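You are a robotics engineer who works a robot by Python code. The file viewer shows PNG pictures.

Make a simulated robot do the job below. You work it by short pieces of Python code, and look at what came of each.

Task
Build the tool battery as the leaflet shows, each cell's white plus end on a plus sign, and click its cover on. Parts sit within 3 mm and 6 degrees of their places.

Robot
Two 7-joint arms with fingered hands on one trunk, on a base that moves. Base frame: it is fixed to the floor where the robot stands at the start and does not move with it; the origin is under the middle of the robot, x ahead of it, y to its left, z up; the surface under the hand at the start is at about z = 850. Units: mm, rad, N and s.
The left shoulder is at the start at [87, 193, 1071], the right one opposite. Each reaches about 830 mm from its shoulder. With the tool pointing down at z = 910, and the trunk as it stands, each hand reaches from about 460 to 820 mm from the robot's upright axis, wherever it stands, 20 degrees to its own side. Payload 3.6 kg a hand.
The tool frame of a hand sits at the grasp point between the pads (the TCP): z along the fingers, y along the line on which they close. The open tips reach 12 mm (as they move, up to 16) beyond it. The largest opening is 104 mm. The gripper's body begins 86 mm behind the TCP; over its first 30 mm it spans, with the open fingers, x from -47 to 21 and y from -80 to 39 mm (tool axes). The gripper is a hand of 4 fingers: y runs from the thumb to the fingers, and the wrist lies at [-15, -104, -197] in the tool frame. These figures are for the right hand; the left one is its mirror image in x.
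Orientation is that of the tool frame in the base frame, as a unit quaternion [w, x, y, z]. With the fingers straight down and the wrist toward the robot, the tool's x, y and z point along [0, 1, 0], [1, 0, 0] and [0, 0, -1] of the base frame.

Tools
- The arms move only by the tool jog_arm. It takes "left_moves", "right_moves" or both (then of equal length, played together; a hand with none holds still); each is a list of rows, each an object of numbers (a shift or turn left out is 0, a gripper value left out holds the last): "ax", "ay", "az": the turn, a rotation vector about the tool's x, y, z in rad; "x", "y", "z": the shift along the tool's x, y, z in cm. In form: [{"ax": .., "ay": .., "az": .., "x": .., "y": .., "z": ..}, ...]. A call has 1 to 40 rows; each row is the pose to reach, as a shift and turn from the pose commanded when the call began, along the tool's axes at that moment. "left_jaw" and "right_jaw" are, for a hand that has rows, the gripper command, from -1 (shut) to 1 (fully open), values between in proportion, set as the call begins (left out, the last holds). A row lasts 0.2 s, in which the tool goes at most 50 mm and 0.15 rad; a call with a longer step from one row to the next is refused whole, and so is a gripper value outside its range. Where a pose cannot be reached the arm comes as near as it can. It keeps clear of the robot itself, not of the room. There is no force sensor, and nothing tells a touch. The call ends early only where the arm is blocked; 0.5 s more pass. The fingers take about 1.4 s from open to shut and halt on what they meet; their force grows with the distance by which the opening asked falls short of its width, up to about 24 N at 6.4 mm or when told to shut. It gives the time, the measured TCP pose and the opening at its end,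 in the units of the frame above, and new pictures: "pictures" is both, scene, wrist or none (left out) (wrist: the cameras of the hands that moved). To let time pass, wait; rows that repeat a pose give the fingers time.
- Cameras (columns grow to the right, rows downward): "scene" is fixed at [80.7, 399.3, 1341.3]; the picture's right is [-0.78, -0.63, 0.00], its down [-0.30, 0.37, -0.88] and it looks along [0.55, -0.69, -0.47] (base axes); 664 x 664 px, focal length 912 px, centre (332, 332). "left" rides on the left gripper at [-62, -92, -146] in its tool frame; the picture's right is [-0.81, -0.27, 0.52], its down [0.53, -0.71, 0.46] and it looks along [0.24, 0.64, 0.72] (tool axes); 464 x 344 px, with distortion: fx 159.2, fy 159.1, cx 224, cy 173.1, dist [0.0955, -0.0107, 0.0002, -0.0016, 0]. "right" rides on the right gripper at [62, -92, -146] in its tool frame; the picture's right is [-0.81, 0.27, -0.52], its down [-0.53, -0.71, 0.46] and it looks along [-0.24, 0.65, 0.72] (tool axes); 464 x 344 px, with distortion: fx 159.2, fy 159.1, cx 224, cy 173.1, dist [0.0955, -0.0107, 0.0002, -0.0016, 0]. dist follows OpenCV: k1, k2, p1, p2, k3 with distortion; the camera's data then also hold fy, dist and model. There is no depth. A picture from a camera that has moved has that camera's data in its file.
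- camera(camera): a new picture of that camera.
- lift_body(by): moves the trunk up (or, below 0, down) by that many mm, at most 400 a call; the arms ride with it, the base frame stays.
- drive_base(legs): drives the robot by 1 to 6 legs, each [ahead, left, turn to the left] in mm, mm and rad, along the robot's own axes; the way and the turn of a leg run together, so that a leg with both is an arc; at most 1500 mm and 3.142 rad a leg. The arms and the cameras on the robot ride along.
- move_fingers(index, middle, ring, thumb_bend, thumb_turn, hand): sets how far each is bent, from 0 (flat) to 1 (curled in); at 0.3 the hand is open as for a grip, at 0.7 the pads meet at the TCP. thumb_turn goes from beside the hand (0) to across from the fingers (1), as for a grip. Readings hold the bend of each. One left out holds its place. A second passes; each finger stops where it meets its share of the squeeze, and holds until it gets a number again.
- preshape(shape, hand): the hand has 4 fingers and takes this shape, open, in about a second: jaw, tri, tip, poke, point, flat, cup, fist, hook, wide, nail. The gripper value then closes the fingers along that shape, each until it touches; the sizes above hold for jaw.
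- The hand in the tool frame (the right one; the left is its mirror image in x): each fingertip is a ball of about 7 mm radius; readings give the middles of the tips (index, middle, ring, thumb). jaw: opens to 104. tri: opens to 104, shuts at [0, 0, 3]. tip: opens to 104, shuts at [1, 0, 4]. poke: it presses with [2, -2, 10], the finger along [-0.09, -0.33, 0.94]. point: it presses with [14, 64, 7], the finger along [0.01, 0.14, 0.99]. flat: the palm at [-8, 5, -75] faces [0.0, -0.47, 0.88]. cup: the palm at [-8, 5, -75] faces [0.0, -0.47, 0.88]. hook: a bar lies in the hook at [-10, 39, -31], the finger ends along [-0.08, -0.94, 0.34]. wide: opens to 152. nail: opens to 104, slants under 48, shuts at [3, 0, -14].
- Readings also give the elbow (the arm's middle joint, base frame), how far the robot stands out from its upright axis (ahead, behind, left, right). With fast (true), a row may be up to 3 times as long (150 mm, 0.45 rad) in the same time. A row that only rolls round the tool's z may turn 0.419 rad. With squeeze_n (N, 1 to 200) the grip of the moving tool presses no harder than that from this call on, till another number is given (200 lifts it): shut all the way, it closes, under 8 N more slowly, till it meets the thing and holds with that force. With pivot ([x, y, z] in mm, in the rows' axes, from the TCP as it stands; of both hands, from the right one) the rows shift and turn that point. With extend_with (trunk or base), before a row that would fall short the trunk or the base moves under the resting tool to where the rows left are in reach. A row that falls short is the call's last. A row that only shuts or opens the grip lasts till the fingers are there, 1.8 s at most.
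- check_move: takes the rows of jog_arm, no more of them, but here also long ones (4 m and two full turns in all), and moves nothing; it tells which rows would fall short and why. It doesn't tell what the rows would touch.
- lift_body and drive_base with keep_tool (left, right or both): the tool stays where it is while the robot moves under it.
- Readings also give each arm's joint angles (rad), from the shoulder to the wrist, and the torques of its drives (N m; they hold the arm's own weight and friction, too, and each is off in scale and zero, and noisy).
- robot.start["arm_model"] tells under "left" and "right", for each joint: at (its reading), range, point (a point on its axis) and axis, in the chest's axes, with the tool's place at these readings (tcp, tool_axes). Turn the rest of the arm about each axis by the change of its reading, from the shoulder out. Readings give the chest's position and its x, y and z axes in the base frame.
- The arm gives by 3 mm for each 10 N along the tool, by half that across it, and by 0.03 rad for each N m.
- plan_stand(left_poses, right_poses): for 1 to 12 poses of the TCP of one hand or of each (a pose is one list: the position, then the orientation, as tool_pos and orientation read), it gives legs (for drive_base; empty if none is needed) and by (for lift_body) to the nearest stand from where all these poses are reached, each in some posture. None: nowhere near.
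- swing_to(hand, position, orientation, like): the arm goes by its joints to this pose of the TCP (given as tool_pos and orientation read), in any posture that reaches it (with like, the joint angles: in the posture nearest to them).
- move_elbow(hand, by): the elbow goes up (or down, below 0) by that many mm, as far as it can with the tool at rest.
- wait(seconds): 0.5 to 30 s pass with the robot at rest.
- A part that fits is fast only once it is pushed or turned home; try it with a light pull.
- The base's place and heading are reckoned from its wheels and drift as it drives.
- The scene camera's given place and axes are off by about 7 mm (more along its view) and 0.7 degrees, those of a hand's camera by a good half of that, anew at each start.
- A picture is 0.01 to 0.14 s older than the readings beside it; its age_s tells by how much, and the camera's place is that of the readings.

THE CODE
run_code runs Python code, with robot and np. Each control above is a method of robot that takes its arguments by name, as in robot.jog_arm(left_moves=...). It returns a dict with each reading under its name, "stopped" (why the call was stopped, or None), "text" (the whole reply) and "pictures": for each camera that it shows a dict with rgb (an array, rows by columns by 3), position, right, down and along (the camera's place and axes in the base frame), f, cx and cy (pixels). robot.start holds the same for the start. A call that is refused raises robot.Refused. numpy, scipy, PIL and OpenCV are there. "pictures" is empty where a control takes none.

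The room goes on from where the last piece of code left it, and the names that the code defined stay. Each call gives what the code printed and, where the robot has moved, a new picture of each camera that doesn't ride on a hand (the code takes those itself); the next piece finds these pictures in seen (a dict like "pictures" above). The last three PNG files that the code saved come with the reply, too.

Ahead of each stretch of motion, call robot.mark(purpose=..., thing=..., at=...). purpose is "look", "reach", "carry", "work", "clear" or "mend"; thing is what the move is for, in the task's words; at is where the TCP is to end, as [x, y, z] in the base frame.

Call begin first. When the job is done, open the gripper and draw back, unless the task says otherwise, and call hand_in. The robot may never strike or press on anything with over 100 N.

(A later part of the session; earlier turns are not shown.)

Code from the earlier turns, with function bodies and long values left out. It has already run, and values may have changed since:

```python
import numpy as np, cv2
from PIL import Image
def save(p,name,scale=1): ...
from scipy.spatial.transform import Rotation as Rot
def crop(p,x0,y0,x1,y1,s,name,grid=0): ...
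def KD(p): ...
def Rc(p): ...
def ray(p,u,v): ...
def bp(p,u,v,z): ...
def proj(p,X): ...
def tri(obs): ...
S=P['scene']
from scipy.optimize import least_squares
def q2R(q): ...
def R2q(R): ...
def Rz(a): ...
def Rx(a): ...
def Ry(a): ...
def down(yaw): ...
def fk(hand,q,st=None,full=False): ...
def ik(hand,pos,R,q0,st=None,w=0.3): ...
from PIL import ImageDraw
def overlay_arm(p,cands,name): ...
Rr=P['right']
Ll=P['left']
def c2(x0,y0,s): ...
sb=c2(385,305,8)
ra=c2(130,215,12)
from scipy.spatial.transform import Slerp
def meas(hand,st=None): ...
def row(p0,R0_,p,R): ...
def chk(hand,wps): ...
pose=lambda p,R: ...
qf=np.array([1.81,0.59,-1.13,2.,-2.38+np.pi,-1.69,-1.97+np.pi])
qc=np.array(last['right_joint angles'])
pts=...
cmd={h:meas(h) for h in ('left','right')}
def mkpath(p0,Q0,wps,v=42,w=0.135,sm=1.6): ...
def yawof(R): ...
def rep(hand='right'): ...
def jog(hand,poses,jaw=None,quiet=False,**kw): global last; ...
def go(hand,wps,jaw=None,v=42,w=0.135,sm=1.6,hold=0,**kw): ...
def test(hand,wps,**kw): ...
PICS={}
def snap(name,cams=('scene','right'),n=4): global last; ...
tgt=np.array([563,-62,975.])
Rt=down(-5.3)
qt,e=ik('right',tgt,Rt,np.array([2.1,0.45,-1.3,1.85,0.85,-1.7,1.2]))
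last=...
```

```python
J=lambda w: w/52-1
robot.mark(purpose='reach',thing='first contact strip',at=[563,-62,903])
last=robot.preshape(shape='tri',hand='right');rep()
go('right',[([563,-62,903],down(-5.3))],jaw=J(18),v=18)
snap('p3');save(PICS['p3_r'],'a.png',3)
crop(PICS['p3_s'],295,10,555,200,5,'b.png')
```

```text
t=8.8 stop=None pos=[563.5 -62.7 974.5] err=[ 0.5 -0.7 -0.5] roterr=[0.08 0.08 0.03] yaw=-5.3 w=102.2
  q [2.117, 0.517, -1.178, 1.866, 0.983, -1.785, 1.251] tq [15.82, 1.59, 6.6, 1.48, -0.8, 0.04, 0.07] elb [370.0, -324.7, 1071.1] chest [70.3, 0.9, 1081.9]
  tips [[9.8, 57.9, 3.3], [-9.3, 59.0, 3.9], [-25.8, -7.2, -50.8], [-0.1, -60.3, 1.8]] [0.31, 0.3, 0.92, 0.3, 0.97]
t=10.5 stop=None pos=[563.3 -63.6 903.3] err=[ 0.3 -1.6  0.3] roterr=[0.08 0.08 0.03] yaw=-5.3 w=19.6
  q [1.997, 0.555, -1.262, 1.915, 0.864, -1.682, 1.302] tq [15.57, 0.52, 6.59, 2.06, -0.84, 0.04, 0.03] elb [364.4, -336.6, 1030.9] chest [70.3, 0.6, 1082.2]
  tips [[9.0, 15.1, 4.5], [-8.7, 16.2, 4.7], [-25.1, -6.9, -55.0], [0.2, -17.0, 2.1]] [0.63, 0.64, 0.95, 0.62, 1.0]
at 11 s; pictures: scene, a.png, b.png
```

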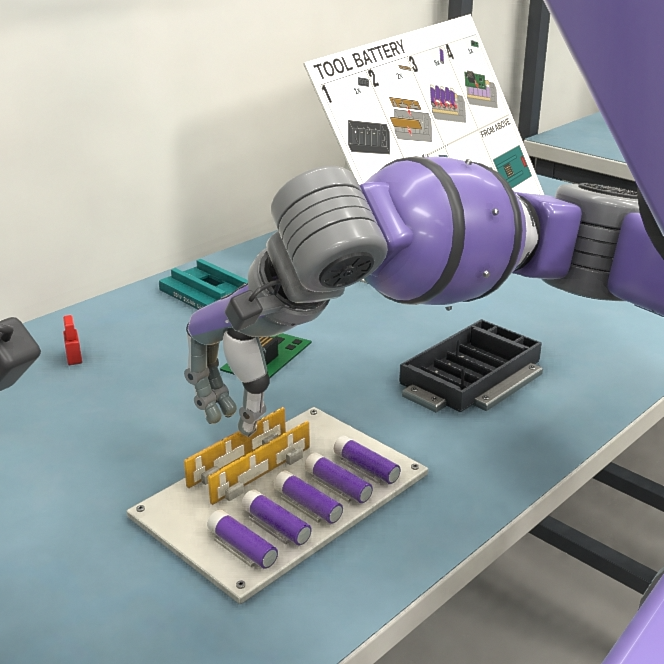

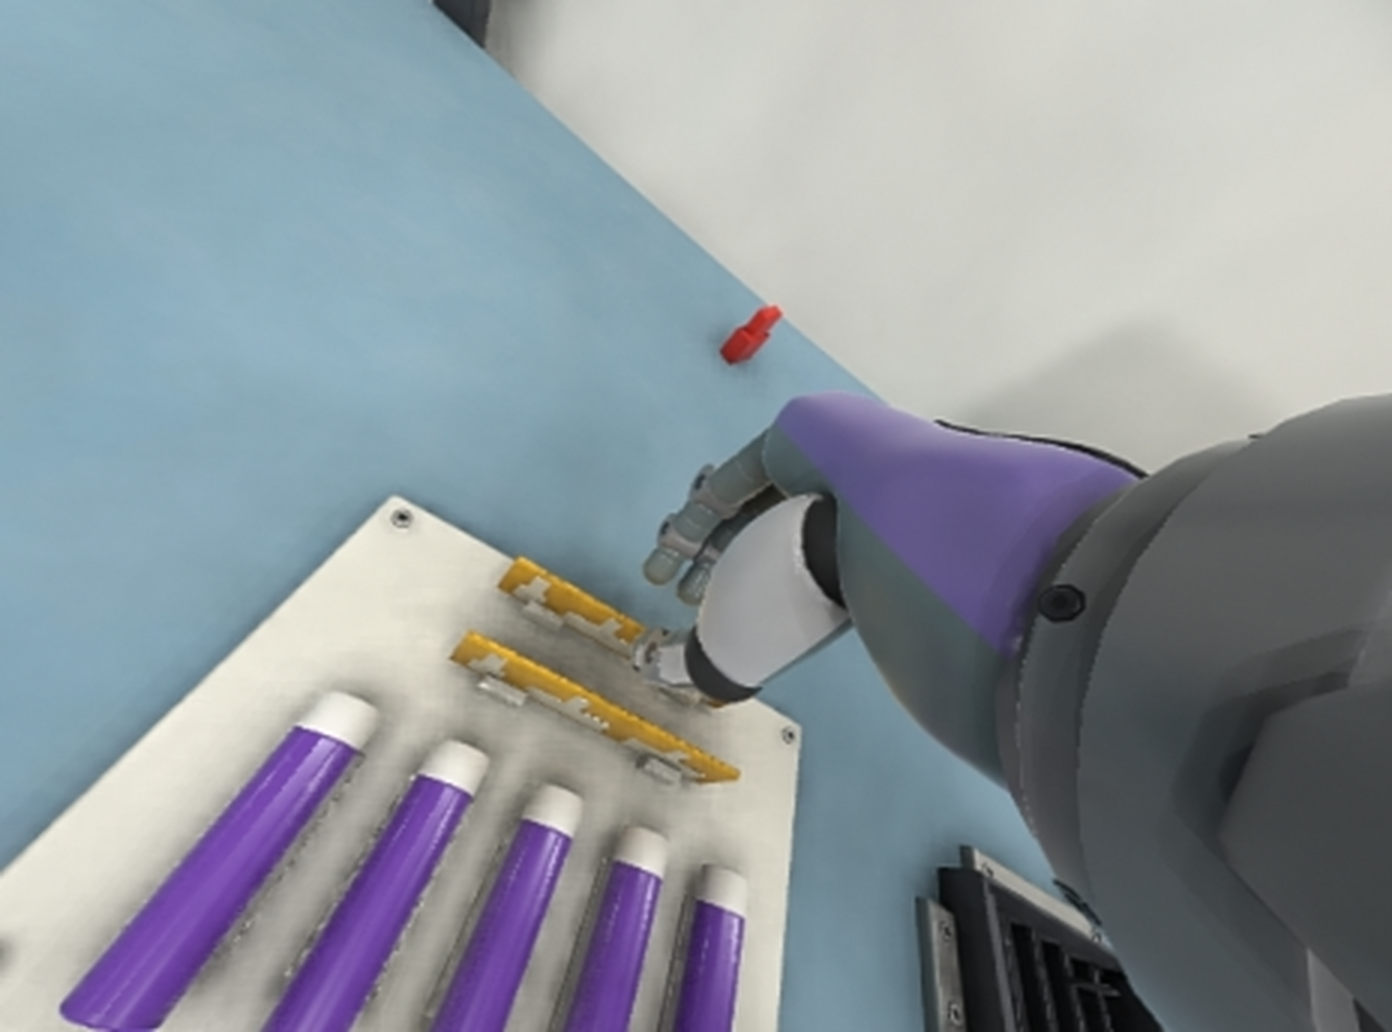

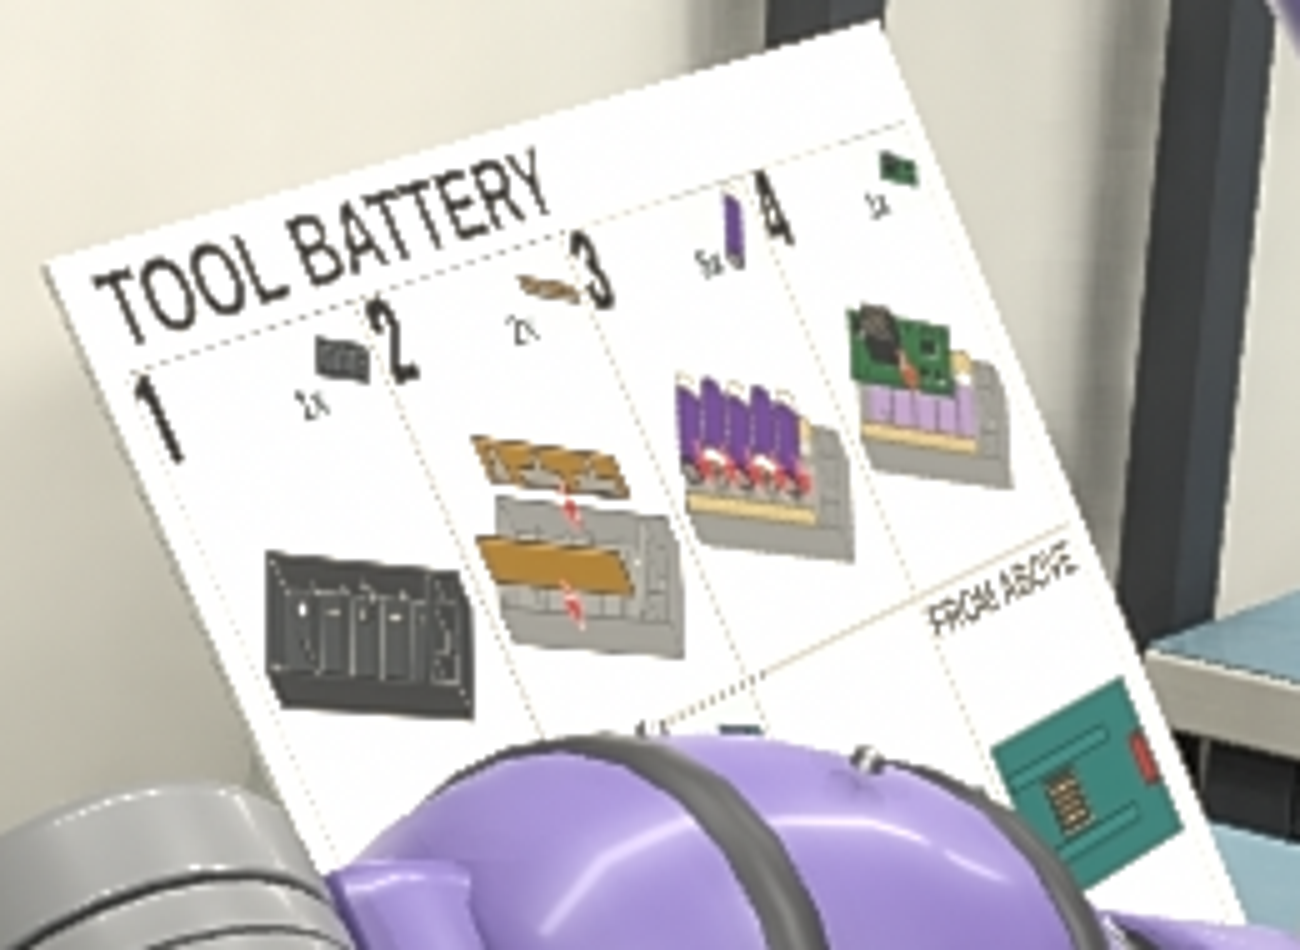

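```python
src=np.float32([[303.5,62],[470.5,13.5],[544,196],[404.5,291]])
H=cv2.getPerspectiveTransform(src,np.float32([[0,0],[1400,0],[1400,900],[0,900]]))
a=cv2.warpPerspective(PICS['p3_s']['rgb'].astype(np.float32),H,(1400,900),flags=cv2.INTER_CUBIC)
b=cv2.warpPerspective(PICS['p1_s']['rgb'].astype(np.float32),H,(1400,900),flags=cv2.INTER_CUBIC)
a[480:]=b[480:];Image.fromarray(np.clip(a,0,255).astype(np.uint8)).save('a.png')
LM={'t1':[578.3,38,857.8],'t2':[558.9,-162.5,858.5],'t3':[432.8,-150.6,858.6],'t4':[452,50,858],
's1':[506.7,-258.8,860.1],'s2':[481.3,-256.4,860.6],'s3':[442.9,-289.9,860.4],'s4':[435,-369.9,861]}
LM['s5']=bp(Rr,*ra(607,208),860.5);LM['s7']=bp(Rr,*ra(1035,740),860.5)
LM['s6']=LM['s5']+np.array(LM['s4'])-LM['s3']
LM={k:np.array(v,float) for k,v in LM.items()}
def darkc(p,u,v,r=3.0,search=3):
    g=p['rgb'].mean(2).astype(np.float32);gs=cv2.GaussianBlur(g,(0,0),0.8)-cv2.GaussianBlur(g,(0,0),2.5)
    x,y=int(round(u)),int(round(v));w=gs[y-search:y+search+1,x-search:x+search+1]
    j,i=np.unravel_index(w.argmin(),w.shape);x+=i-search;y+=j-search
    w=gs[y-2:y+3,x-2:x+3];w=np.clip(-w-0.35*(-gs[y,x]),0,None);yy,xx=np.mgrid[-2:3,-2:3]
    return np.array([x+(w*xx).sum()/w.sum(),y+(w*yy).sum()/w.sum()])
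def sheet(items,name,r=9,s=8,cols=9,gamma=1):
    W=(2*r+1)*s;im=Image.new('RGB',(cols*(W+2),((len(items)+cols-1)//cols)*(W+2)))
    for k,(pn,lab,uv) in enumerate(items):
        x,y=int(round(uv[0])),int(round(uv[1]))
        t=Image.fromarray((255*(PICS[pn]['rgb']/255)**gamma).astype(np.uint8)).crop((x-r,y-r,x+r+1,y+r+1)).resize((W,W),Image.BICUBIC)
        d=ImageDraw.Draw(t);X=(uv[0]-x+r+0.5)*s;Y=(uv[1]-y+r+0.5)*s
        d.ellipse([X-2,Y-2,X+2,Y+2],fill=(255,0,0));d.text((2,2),pn+' '+lab,fill=(255,0,255))
        im.paste(t,((k%cols)*(W+2),(k//cols)*(W+2)))
    im.save(name)
def inimg(p,X,m=7):
    if (X-p['position'])@p['along']<30: return None
    uv=proj(p,X)[0];h,w=p['rgb'].shape[:2]
    return uv if m<uv[0]<w-m and m<uv[1]<h-m else None
cand=[]
for pn in ['p1_s','p0_r','p0_l','p2_r','p3_r']:
    for k,X in LM.items():
        uv=inimg(PICS[pn],X,10)
        if uv is not None: cand.append((pn,k,darkc(PICS[pn],*uv,search=4)))
sheet(cand,'b.png')
```

```text
at 11 s; pictures: a.png, b.png
```

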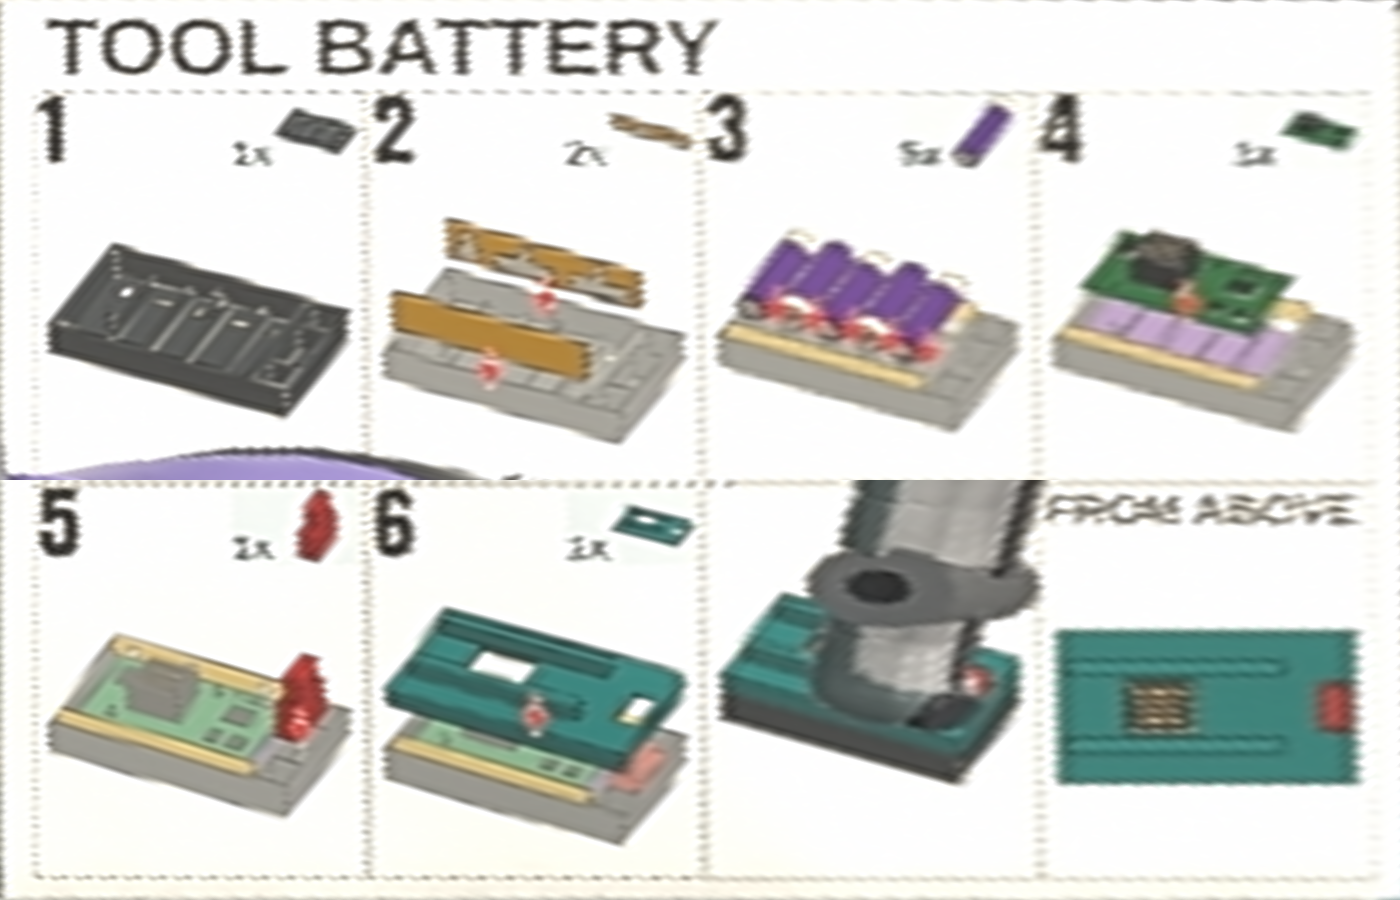

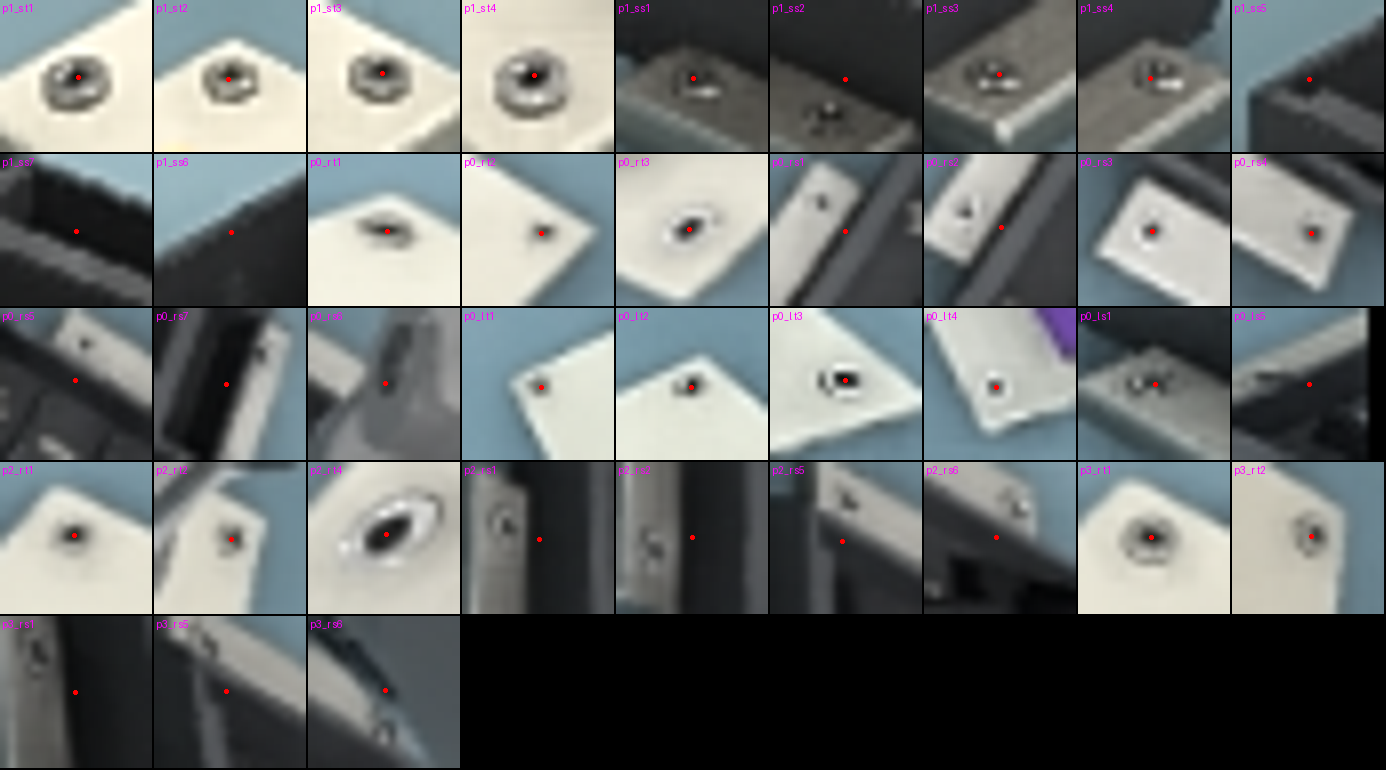

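```python
def darkc(p,u,v,search=3,sig=0.9):
    g=np.log(p['rgb'].mean(2).astype(np.float32)+25)
    x,y=int(round(u)),int(round(v));m=12;U=4
    gp=cv2.copyMakeBorder(g,m,m,m,m,cv2.BORDER_REPLICATE)[y:y+2*m+1,x:x+2*m+1]
    gp=cv2.GaussianBlur(cv2.resize(gp,None,fx=U,fy=U,interpolation=cv2.INTER_CUBIC),(0,0),sig*U)
    gy,gx=np.gradient(gp);gyy,gxy=np.gradient(gy);gxx=np.gradient(gx)[1]
    lam=(gxx+gyy)/2-np.sqrt(((gxx-gyy)/2)**2+gxy**2)
    yy,xx=np.mgrid[:gp.shape[0],:gp.shape[1]];X=(xx+0.5)/U-0.5-m+x;Y=(yy+0.5)/U-0.5-m+y
    lam[np.hypot(X-u,Y-v)>search]=-1
    j,i=np.unravel_index(lam.argmax(),lam.shape)
    w=np.clip(lam-0.5*lam[j,i],0,None)*(np.hypot(X-X[j,i],Y-Y[j,i])<2)
    return np.array([(w*X).sum()/w.sum(),(w*Y).sum()/w.sum()])
old={(a,b):c for a,b,c in cand}
OBS={}
for k,c in old.items():
    if k[1][0]=='t' or k in [('p1_s','s1'),('p1_s','s3'),('p1_s','s4'),('p0_r','s3'),('p0_r','s4'),('p0_l','s1')]: OBS[k]=c
man={('p1_s','s2'):(-2,4.5),('p0_r','s1'):(-3,-3.7),('p0_r','s2'):(-4.5,-2),('p0_r','s5'):(1.2,-4.5),('p0_r','s7'):(4,-3.7),('p2_r','s1'):(-4,-1.8),('p2_r','s2'):(-4.6,1.3),('p2_r','s5'):(0.7,-5),('p2_r','s6'):(2.3,-3.7),('p3_r','s1'):(-4.5,-4.8),('p3_r','s5'):(-2.2,-5.6),('p3_r','s6'):(0,5.5)}
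for k,d in man.items(): OBS[k]=darkc(PICS[k[0]],*(old[k]+d),search=2)
OBS[('p3_r','s2')]=darkc(PICS['p3_r'],317.5,337.5,search=2)
sheet([(a,b,c) for (a,b),c in OBS.items()],'a.png')
def tips(st,hand='right'):
    p,R=meas(hand,st);return [p+R@np.array(t) for t in st[hand+'_fingertips']]
def draw(p,box,s,name=None,segs=(),circ=(),dots=(),gamma=1,grid=10):
    x0,y0,x1,y1=box
    im=Image.fromarray((255*(np.clip(p['rgb'],0,255)/255)**gamma).astype(np.uint8)).crop(box).resize((int((x1-x0)*s),int((y1-y0)*s)),Image.BICUBIC)
    d=ImageDraw.Draw(im);f=lambda uv:[((u-x0+0.5)*s,(v-y0+0.5)*s) for u,v in uv]
    for sg in segs:
        a,b=np.array(sg[0],float),np.array(sg[1],float)
        d.line(f(proj(p,a+np.linspace(0,1,12)[:,None]*(b-a))),fill=sg[2] if len(sg)>2 else (255,0,0))
    for X,r in circ:
        z=X-p['position'];z/=np.linalg.norm(z);e1=np.cross(z,[0.3,0.5,0.8]);e1/=np.linalg.norm(e1);e2=np.cross(z,e1);t=np.linspace(0,2*np.pi,30)[:,None]
        d.line(f(proj(p,X+r*(np.cos(t)*e1+np.sin(t)*e2))),fill=(0,255,0))
    for X in dots:
        (u,v),=f(proj(p,X));d.ellipse([u-2,v-2,u+2,v+2],fill=(255,0,255))
    if grid:
        for x in range((x0//grid+1)*grid,x1,grid):
            X=(x-x0+0.5)*s; d.line([(X,0),(X,8)],fill=(255,255,0)); d.text((X+2,8),str(x),fill=(255,255,0))
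        for y in range((y0//grid+1)*grid,y1,grid):
            Y=(y-y0+0.5)*s; d.line([(0,Y),(8,Y)],fill=(255,255,0)); d.text((10,Y-4),str(y),fill=(255,255,0))
    if name: im.save(name)
    return im
def hcat(ims,name):
    W=Image.new('RGB',(sum(i.width+4 for i in ims),max(i.height for i in ims)));x=0
    for i in ims: W.paste(i,(x,0));x+=i.width+4
    W.save(name)
p=PICS['p3_s'];q=PICS['p3_r']
hcat([draw(p,(195,375,275,455),9,circ=[(t,7) for t in tips(p['st'])]),draw(q,(195,160,265,240),9,circ=[(t,7) for t in tips(q['st'])])],'b.png')
p=PICS['p2_s'];q=PICS['p2_r']
hcat([draw(p,(160,295,300,390),6,circ=[(t,7) for t in tips(p['st'])]),draw(q,(185,150,265,280),7,circ=[(t,7) for t in tips(q['st'])])],'c.png')
```

```text
at 11 s; pictures: a.png, b.png, c.png
```

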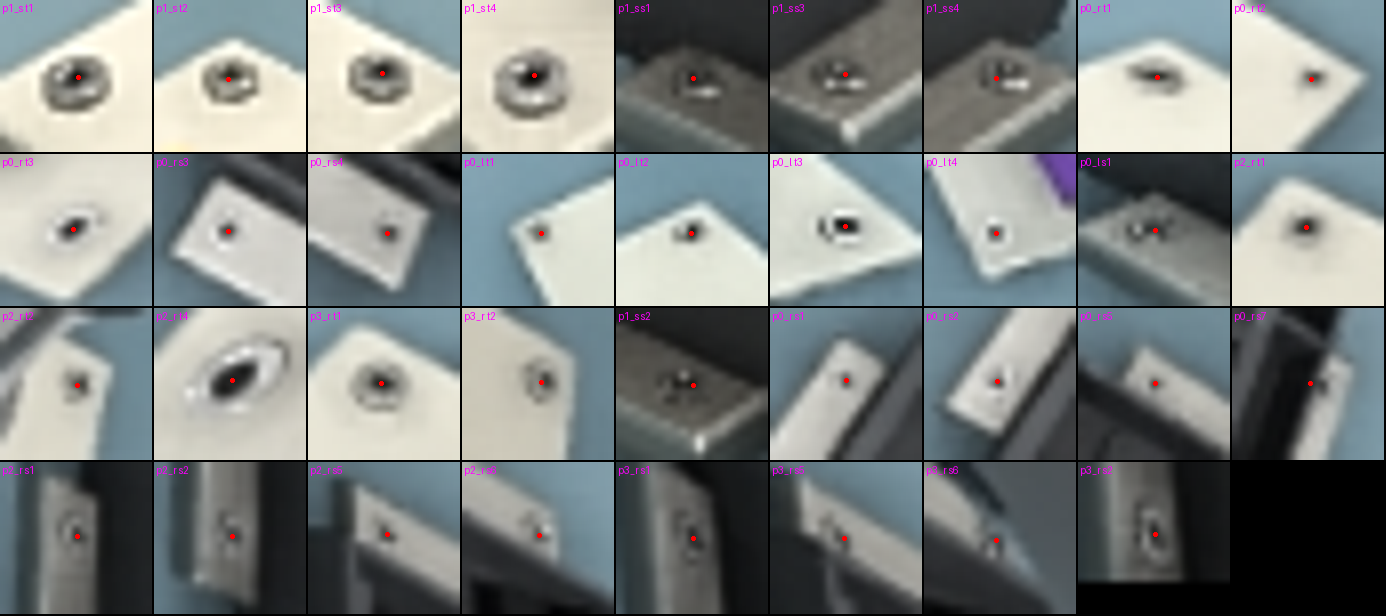

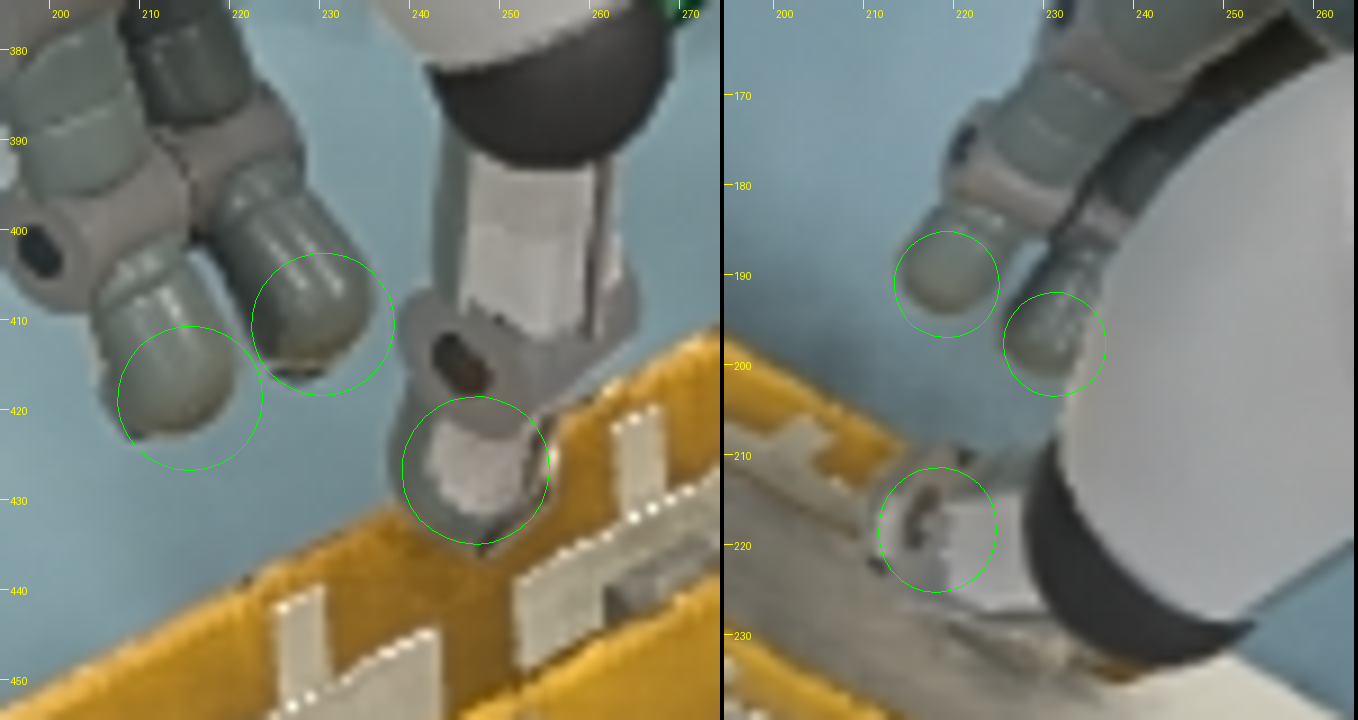

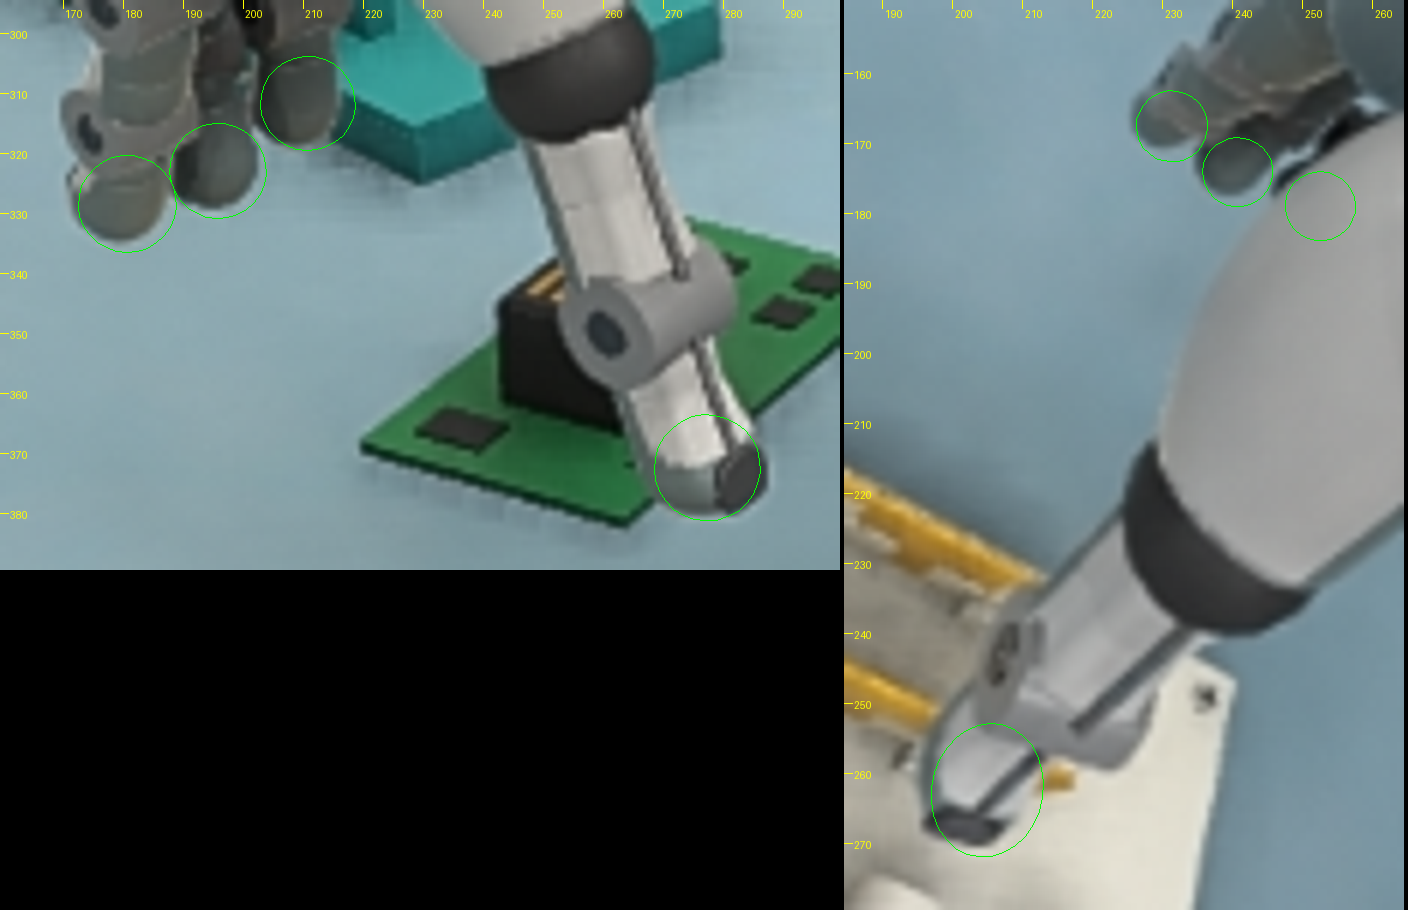

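```python
OBS.pop(('p0_r','s7'));OBS[('p1_s','s2')]=np.array(sb(397,748));OBS.pop(('p2_r','s6'));OBS.pop(('p3_r','s6'))
TIPOBS=[('p3_s',0,(213.0,416.2)),('p3_s',1,(228.8,408.7)),('p3_s',3,(246,426)),('p3_r',0,(218.7,189.3)),('p3_r',1,(230.6,196.6)),('p2_s',0,(179.2,327.5)),('p2_s',1,(194.8,321.8)),('p2_s',2,(208.5,311.5)),('p2_s',3,(276,372)),('p2_r',0,(229.6,166.3)),('p2_r',1,(239.5,173.0))]
CAL={'scene':np.zeros(6),'right':np.zeros(6),'left':np.zeros(6)};PN={}
def corr(pn,cal=None,pnz=None):
    p=PICS[pn];cal=CAL if cal is None else cal;pnz=PN if pnz is None else pnz
    c=cal[p['cam']];R=Rc(p);U,_,V=np.linalg.svd(R);R=U@V
    pos=np.array(p['position'])+R@c[3:6];R=R@Rot.from_rotvec(c[:3]).as_matrix()
    if pn in pnz:
        e=pnz[pn];t=np.array(p['st'][p['cam']+'_tool_pos']);dR=Rot.from_rotvec(e[:3]).as_matrix()
        pos=t+e[3:]+dR@(pos-t);R=dR@R
    o=dict(p);o.update(position=pos,right=R[:,0],down=R[:,1],along=R[:,2]);return o
def BA(verbose=True):
    global CAL,PN,LM
    hp=sorted({a for a,b in OBS if PICS[a]['cam']!='scene'});ln=sorted({b for a,b in OBS});allp=sorted({a for a,b in OBS}|{t[0] for t in TIPOBS})
    def un(x):
        cal={'scene':x[:6],'right':x[6:12],'left':x[12:18]};pnz={n:x[18+6*i:24+6*i] for i,n in enumerate(hp)};o=18+6*len(hp)
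        return cal,pnz,{n:x[o+3*i:o+3*i+3] for i,n in enumerate(ln)}
    d=np.radians
    def f(x,det=False):
        cal,pnz,lm=un(x);C={n:corr(n,cal,pnz) for n in allp};r=[];D={}
        for (a,b),uv in OBS.items():
            e=proj(C[a],lm[b])[0]-uv;r+=list(e/(0.3 if b[0]=='t' else 0.45));D[a,b]=e
        for a,i,uv in TIPOBS:
            c=C[a] if PICS[a]['cam']=='scene' else corr(a,cal,{})
            e=proj(c,tips(PICS[a]['st'])[i])[0]-uv;r+=list(e/1.3);D[a,i]=e
        r+=list(cal['scene']/[d(.45),d(.45),d(.45),4,4,7])
        for h in('right','left'): r+=list(cal[h]/[d(.3),d(.3),d(.3),2.3,2.3,3.5])
        for n in hp: r+=list(pnz[n]/[d(.1),d(.1),d(.1),.35,.35,.35])
        for g in 'ts':
            z=np.array([lm[n][2] for n in ln if n[0]==g]);r+=list((z-z.mean())/0.15)
        r+=list((lm['t1']+lm['t3']-lm['t2']-lm['t4'])[:2]/0.15)
        r.append((lm['t1']-lm['t2'])@(lm['t3']-lm['t2'])/200/0.15)
        return D if det else np.array(r)
    x0=np.r_[CAL['scene'],CAL['right'],CAL['left'],np.concatenate([PN.get(n,np.zeros(6)) for n in hp]),np.concatenate([LM[n] for n in ln])]
    s=least_squares(f,x0,loss='soft_l1',f_scale=1.5,x_scale='jac')
    CAL,PN,lm=un(s.x);LM.update(lm)
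    if verbose:
        for k,v in CAL.items(): print(k,np.degrees(v[:3]).round(2),v[3:].round(1))
        for k,v in PN.items(): print(k,np.degrees(v[:3]).round(2),v[3:].round(2))
        print({k:v.round(1).tolist() for k,v in lm.items()})
        D=f(s.x,True);print('rms',np.sqrt(np.mean([v**2 for k,v in D.items() if isinstance(k[1],str)])),{k:v.round(1).tolist() for k,v in D.items() if np.abs(v).max()>0.7})
BA()
for n,o in pts.items():
    X,r=tri([(corr({id(S):'p1_s',id(Rr):'p0_r',id(Ll):'p0_l'}[id(p)]),u,v) for p,u,v in o]);print(n,X.round(1),r)
```

```text
scene [0.12 0.15 0.18] [ 0.1  2.8 -7.2]
right [-0.05 -0.22  0.06] [ 2.5  0.8 -5.2]
left [-0.04  0.16 -0.42] [ 2.6 -0.2 -2.4]
p0_l [-0.02 -0.    0.02] [-0.02 -0.05 -0.01]
p0_r [0.17 0.02 0.01] [-0.09  0.19  0.14]
p2_r [-0.11  0.02 -0.03] [-0.17 -0.36 -0.11]
p3_r [ 0.01 -0.02  0.04] [0.32 0.04 0.09]
{'s1': [503.4, -258.8, 859.9], 's2': [477.6, -256.5, 859.8], 's3': [438.5, -290.6, 859.8], 's4': [431.3, -371.0, 859.8], 's5': [535.1, -299.4, 859.8], 't1': [574.8, 37.8, 859.9], 't2': [555.7, -163.3, 859.8], 't3': [429.3, -151.3, 859.9], 't4': [448.3, 49.9, 859.9]}
rms 0.15747596009026363 {('p3_s', 0): [1.3, 0.8], ('p3_s', 3): [-0.2, -1.2], ('p3_r', 0): [-0.7, 0.5], ('p3_r', 1): [-0.9, -0.3], ('p2_s', 2): [0.7, -0.5], ('p2_s', 3): [-0.5, -1.5]}
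Traceback (most recent call last):
  File "code15", line 44, in <module>
    for n,o in pts.items():
               ^^^^^^^^^
AttributeError: 'list' object has no attribute 'items'
at 11 s; pictures: none, as the robot has not moved
```

```python
from scipy.ndimage import map_coordinates
from scipy.spatial import ConvexHull
def chan(p,kind):
    a=p['rgb'].astype(float);R,G,B=a[...,0],a[...,1],a[...,2]
    return {'orange':R-B,'gray':a.mean(2),'dark':-a.mean(2),'purple':(R+B)/2-G,'green':G-(R+B)/2,'red':R-(G+B)/2,'teal':(G+B)/2-R-0.35*a.mean(2),'log':60*np.log(a.mean(2)+10),'nlog':-60*np.log(a.mean(2)+10),'warm':R-B}[kind]
def boxc(c,R,size):
    s=np.array([[i,j,k] for i in(-.5,.5) for j in(-.5,.5) for k in(-.5,.5)])*size
    return np.array(c)+s@R.T
BE=[(i,j) for i in range(8) for j in range(i+1,8) if bin(i^j).count('1')==1]
def boxsegs(C,col=(255,0,0)): return [(C[i],C[j],col) for i,j in BE]
def hull_edges(p,C):
    K=(C-p['position'])@Rc(p);h=ConvexHull(K[:,:2]/K[:,2:]).vertices
    return [(h[i],h[(i+1)%len(h)]) for i in range(len(h))]   # outside is on the side of n=(dy,-dx)
def edge_meas(p,img,A,B,search=2.5,thr=8,tr=(0,1),step=1.5,mask=None,signed=True):
    a,b=proj(p,[A,B]);L=np.linalg.norm(b-a);out=[]
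    if L<3: return out
    m=1.3/L;n=max(1,int(L*(tr[1]-tr[0])/step))
    ts=np.linspace(max(tr[0],m),min(tr[1],1-m),n);X=A+ts[:,None]*(B-A);U=proj(p,X);Tn=proj(p,X+0.001*(B-A))-U;Tn/=np.linalg.norm(Tn,axis=1)[:,None]
    s=np.arange(-search-1,search+1.01,0.125)
    for t,u,tn in zip(ts,U,Tn):
        if not(3<u[0]<img.shape[1]-4 and 3<u[1]<img.shape[0]-4): continue
        if mask is not None and mask(u): continue
        nr=np.array([tn[1],-tn[0]])
        pr=np.mean([map_coordinates(img,[u[1]+s*nr[1]+k*tn[1],u[0]+s*nr[0]+k*tn[0]],order=1) for k in(-.7,0,.7)],0)
        g=(pr[:-8]-pr[8:]);sg=s[4:-4]
        if not signed: g=np.abs(g)
        gi=np.where(np.abs(sg)<=search,g,-1e9);i=gi.argmax()
        if g[i]<thr or abs(sg[i])>search-0.1: continue
        w=np.clip(g-0.5*g[i],0,None)*(np.abs(sg-sg[i])<1.3)
        out.append((t,u+nr*(w*sg).sum()/w.sum(),nr))
    return out
def fit(model,x0,sig,views,iters=(3,2,1.5),verbose=True,px=0.5):
    # model(x)->points; views: (pic, channel, edges(p,points)->[(i,j[,tr])], thr, mask)
    x=np.array(x0,float);x0=x.copy();sig=np.array(sig,float);imgs=[chan(v[0],v[1]) for v in views]
    for se in iters:
        C=model(x);M=[]
        for v,img in zip(views,imgs):
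            p=v[0];mm=[]
            for e in v[2](p,C):
                for t,uv,nr in edge_meas(p,img,C[e[0]],C[e[1]],se,v[3],e[2] if len(e)>2 else (0,1),mask=v[4] if len(v)>4 else None): mm.append((e[0],e[1],t,*uv,*nr))
            M.append(np.array(mm).reshape(-1,7))
        def res(x):
            C=model(x);r=[]
            for v,m in zip(views,M):
                if len(m)==0: r.append(np.zeros(0));continue
                i,j=m[:,0].astype(int),m[:,1].astype(int)
                r.append(((proj(v[0],C[i]+m[:,2:3]*(C[j]-C[i]))-m[:,3:5])*m[:,5:7]).sum(1))
            return r
        s=least_squares(lambda x:np.r_[np.concatenate(res(x))/px,(x-x0)/sig],x,loss='cauchy',f_scale=1.0,x_scale=sig);x=s.x
    if verbose:
        cov=np.linalg.inv(s.jac.T@s.jac);print('x',x.round(2).tolist());print('  sd',np.sqrt(np.diag(cov)).round(2).tolist(),'n/med',[(len(r),round(float(np.median(np.abs(r))),2)) if len(r) else 0 for r in res(x)])
    return x
def rpy(yaw,rx=0,ry=0): return Rz(yaw)@Rx(rx)@Ry(ry)
def stripm(x): # top-centre x,y,z, yaw, rx, ry, T, L, H
    R=rpy(*x[3:6]);return boxc(np.array(x[:3])-R[:,2]*x[8]/2,R,x[6:9])
vw=[(corr(n),'orange',hull_edges,12) for n in('p1_s','p0_r','p2_r','p3_r')]
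xf=fit(stripm,[560,-63,887,-5.4,0,0,2.5,112,27],[5,5,5,2,0.05,2,1,3,3],vw)
xn=fit(stripm,[528,-60,887,-5.4,0,0,2.5,112,27],[5,5,5,2,0.05,2,1,3,3],vw)
sg=boxsegs(stripm(xf))+boxsegs(stripm(xn))
draw(corr('p3_r'),(140,175,260,270),11,'a.png',sg);draw(corr('p1_s'),(170,395,330,515),8,'b.png',sg)
print([t.round(1) for t in tips(last)])
```

```text
x [561.62, -64.42, 888.34, -5.36, 0.0, 0.37, -0.18, 117.23, 36.57]
  sd [0.87, 0.61, 2.02, 0.2, 0.05, 1.86, 0.95, 1.08, 2.13] n/med [(11, 0.06), (43, 0.07), (31, 0.04), (12, 0.02)]
x [527.73, -59.4, 887.55, -5.51, 0.01, -0.31, 2.45, 113.4, 29.07]
  sd [0.15, 0.15, 0.15, 0.08, 0.05, 0.62, 0.31, 0.34, 0.3] n/med [(152, 0.22), (82, 0.2), (55, 0.3), (95, 0.28)]
[array([579.2, -56. , 898.8]), array([578.6, -73.7, 898.6]), array([554.2, -88. , 958.3]), array([546.4, -61.8, 901.2])]
at 11 s; pictures: a.png, b.png
```

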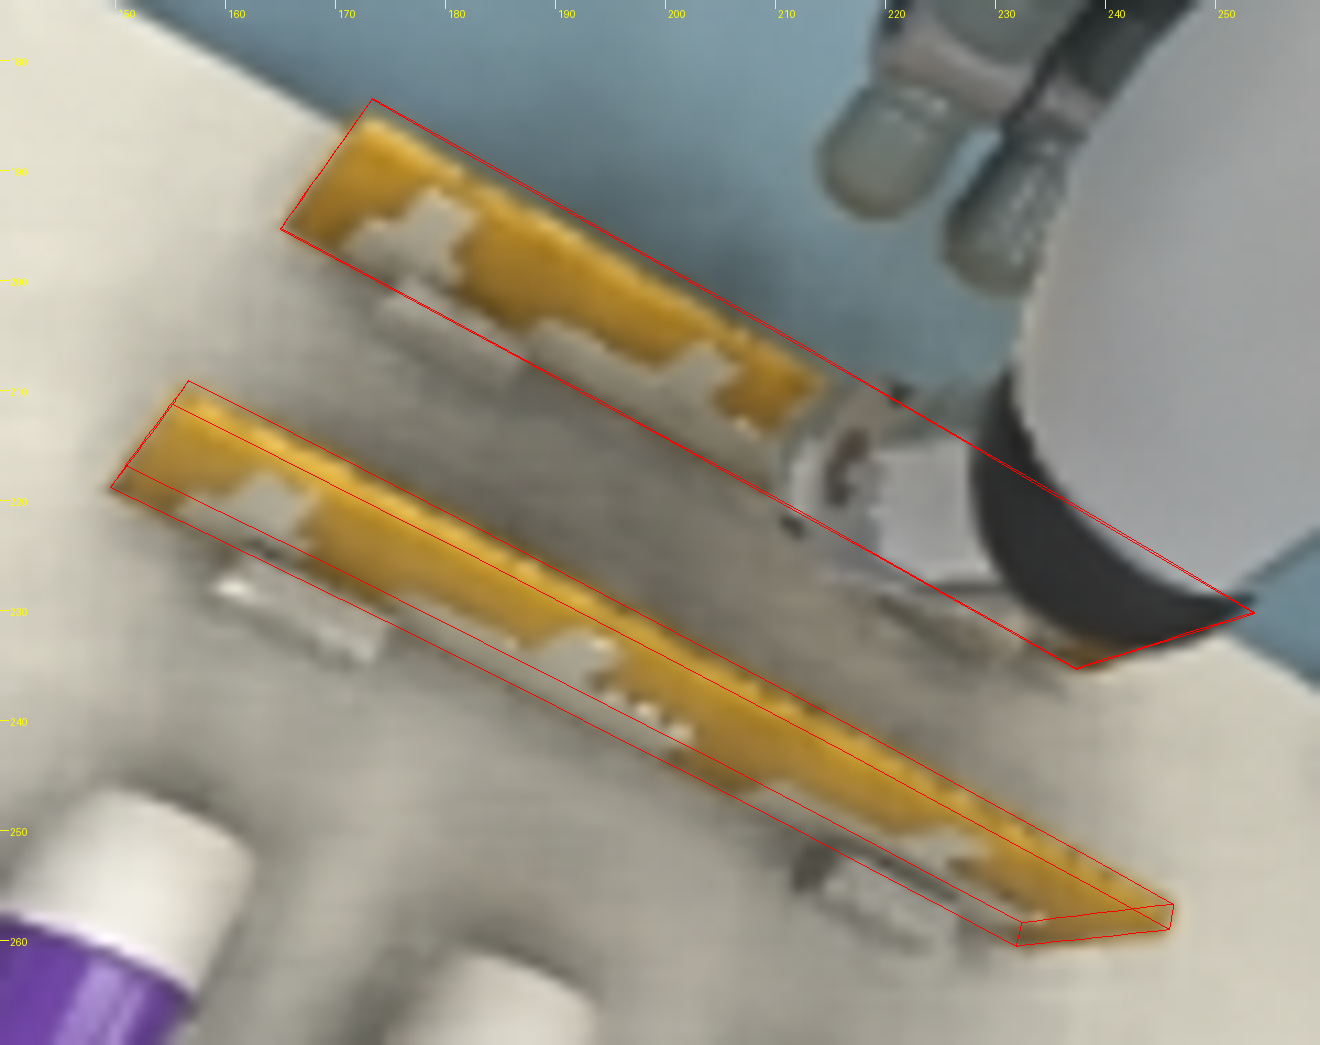

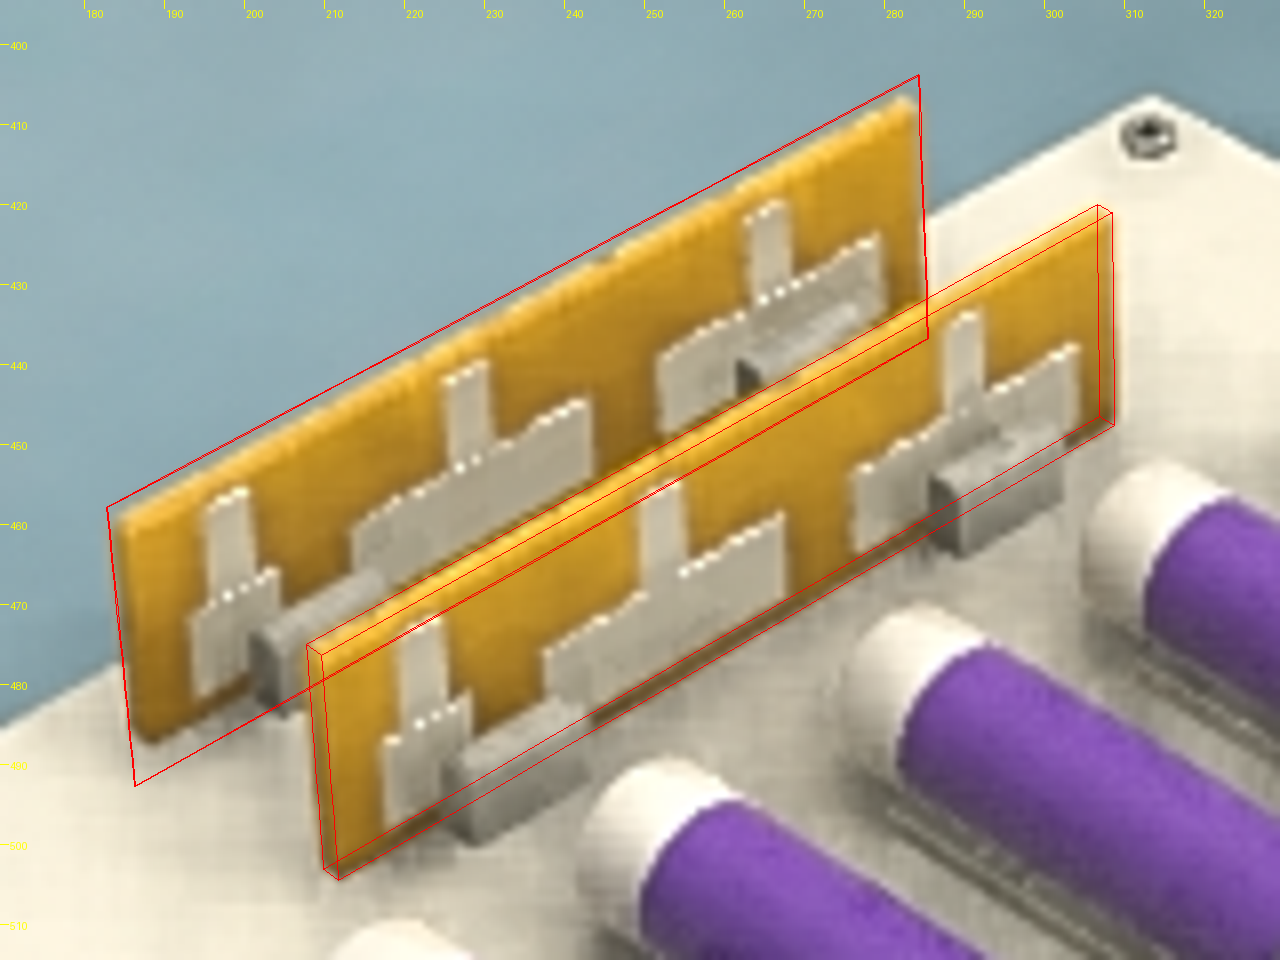

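```python
def fit(model,x0,sig,views,iters=(3,2,1.5,1.5),verbose=True,px=0.4):
    x=np.array(x0,float);x0=x.copy();sig=np.array(sig,float);imgs=[chan(v[0],v[1]) for v in views]
    for se in iters:
        C=model(x);M=[]
        for v,img in zip(views,imgs):
            p=v[0];mm=[]
            for e in v[2](p,C):
                for t,uv,nr in edge_meas(p,img,C[e[0]],C[e[1]],se,v[3],e[2] if len(e)>2 else (0,1),mask=v[4] if len(v)>4 else None): mm.append((e[0],e[1],t,*uv,*nr))
            M.append(np.array(mm).reshape(-1,7))
        def res(x):
            C=model(x);r=[]
            for v,m in zip(views,M):
                if len(m)==0: r.append(np.zeros(0));continue
                i,j=m[:,0].astype(int),m[:,1].astype(int)
                r.append(((proj(v[0],C[i]+m[:,2:3]*(C[j]-C[i]))-m[:,3:5])*m[:,5:7]).sum(1))
            return r
        for it in range(6):
            r=np.concatenate(res(x));Jm=np.array([(np.concatenate(res(x+np.eye(len(x))[k]*1e-3))-r)/1e-3 for k in range(len(x))]).T
            w=1/(1+(r/max(px,se/2/(it+1)))**2)/px**2
            Hs=Jm.T@(Jm*w[:,None])+np.diag(1/sig**2);x=x-np.linalg.solve(Hs,Jm.T@(w*r)+(x-x0)/sig**2)
    if verbose:
        print('x',x.round(2).tolist());print('  sd',np.sqrt(np.diag(np.linalg.inv(Hs))).round(2).tolist(),'n/med',[(len(r),round(float(np.median(np.abs(r))),2)) if len(r) else 0 for r in res(x)])
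    return x
xn=fit(stripm,[527.7,-59.4,887.5,-5.4,0,0,2.5,113,29],[5,5,5,2,0.05,2,1,3,3],vw)
xf=fit(stripm,np.r_[xn[:3]+Rz(-5.4)@[32,0,0],xn[3:]],[5,5,5,2,0.05,2,.05,.3,.2],vw)
sg=boxsegs(stripm(xf))+boxsegs(stripm(xn))
draw(corr('p3_r'),(140,175,260,270),9,'a.png',sg)
```

```text
x [527.74, -59.39, 887.54, -5.53, 0.02, -0.19, 2.45, 113.36, 29.05]
  sd [0.11, 0.1, 0.1, 0.06, 0.05, 0.44, 0.22, 0.25, 0.19] n/med [(152, 0.2), (82, 0.19), (55, 0.29), (95, 0.29)]
x [560.46, -63.09, 886.62, -5.27, 0.02, 0.44, 2.46, 113.99, 28.81]
  sd [0.1, 0.12, 0.11, 0.08, 0.05, 0.35, 0.05, 0.17, 0.17] n/med [(117, 0.04), (74, 0.16), (50, 0.24), (41, 0.37)]
at 11 s; pictures: a.png
```

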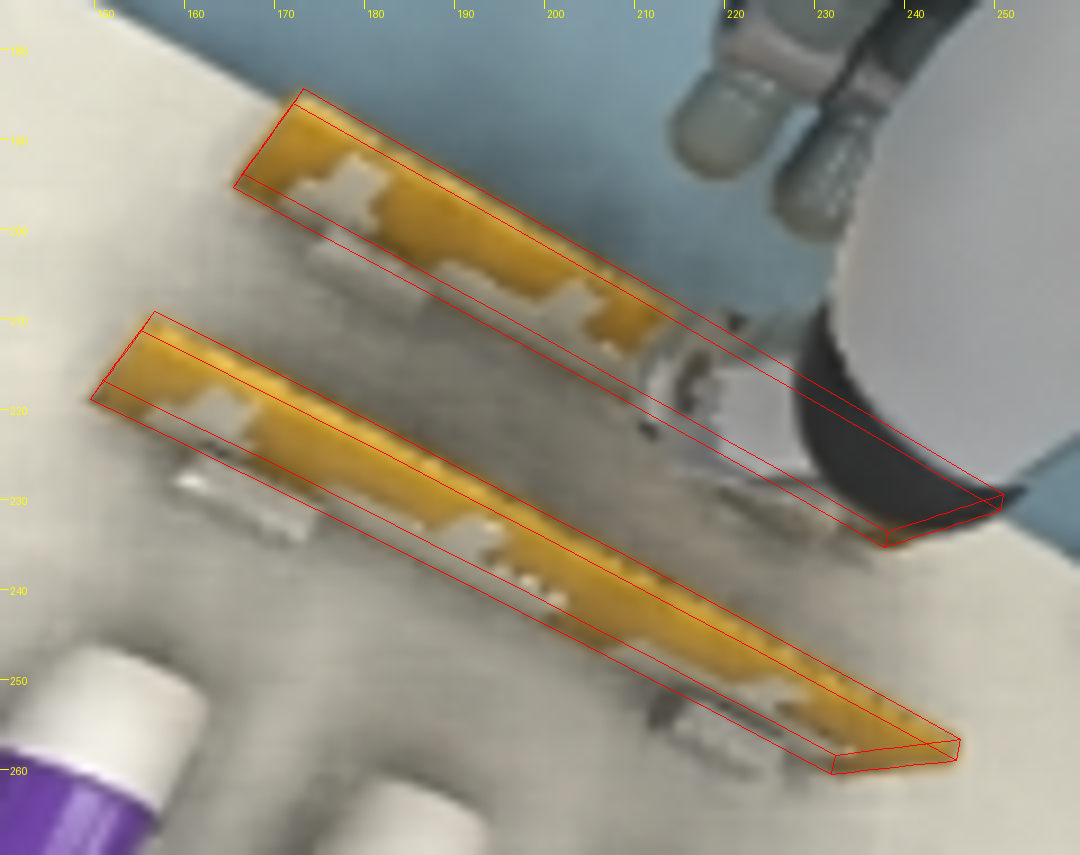

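```python
robot.mark(purpose='reach',thing='first contact strip',at=[560.3,-63,884.5])
go('right',[([560.2,-62,896],down(-5.4)),([560.2,-62,884.5],down(-5.4))],v=9)
jog('right',[cmd['right']],jaw=-1,squeeze_n=16)
snap('p4')
p=corr('p4_s');q=corr('p4_r')
hcat([draw(p,(175,395,315,500),5,segs=boxsegs(stripm(xf))),draw(q,(150,150,260,240),6,segs=boxsegs(stripm(xf)))],'a.png')
```

```text
t=11.7 stop=None pos=[559.9 -62.6 884.8] err=[-0.3 -0.6  0.3] roterr=[0.08 0.08 0.13] yaw=-5.3 w=18.0
  q [1.957, 0.562, -1.281, 1.937, 0.824, -1.667, 1.325] tq [15.47, 1.04, 6.87, 2.39, -0.9, 0.07, 0.09] elb [361.1, -334.9, 1020.2] chest [70.3, 0.6, 1082.1]
  tips [[9.2, 15.5, 4.2], [-8.7, 16.2, 4.7], [-25.1, -6.9, -55.0], [0.2, -17.0, 2.1]] [0.63, 0.63, 0.95, 0.63, 1.0]
t=13.2 stop=None pos=[560.2 -62.6 884.8] err=[ 0.  -0.6  0.3] roterr=[0.08 0.08 0.13] yaw=-5.3 w=0.0
  q [1.957, 0.562, -1.281, 1.937, 0.824, -1.667, 1.323] tq [15.51, 1.67, 6.69, 2.99, -0.65, -0.01, 0.08] elb [361.1, -334.9, 1020.2] chest [70.4, 0.6, 1082.1]
  tips [[8.7, 4.8, 3.8], [-6.5, 5.0, 3.9], [-25.5, -7.2, -60.5], [0.4, -8.6, 1.7]] [0.7, 0.7, 0.98, 0.69, 1.0]
at 13 s; pictures: scene, a.png
```

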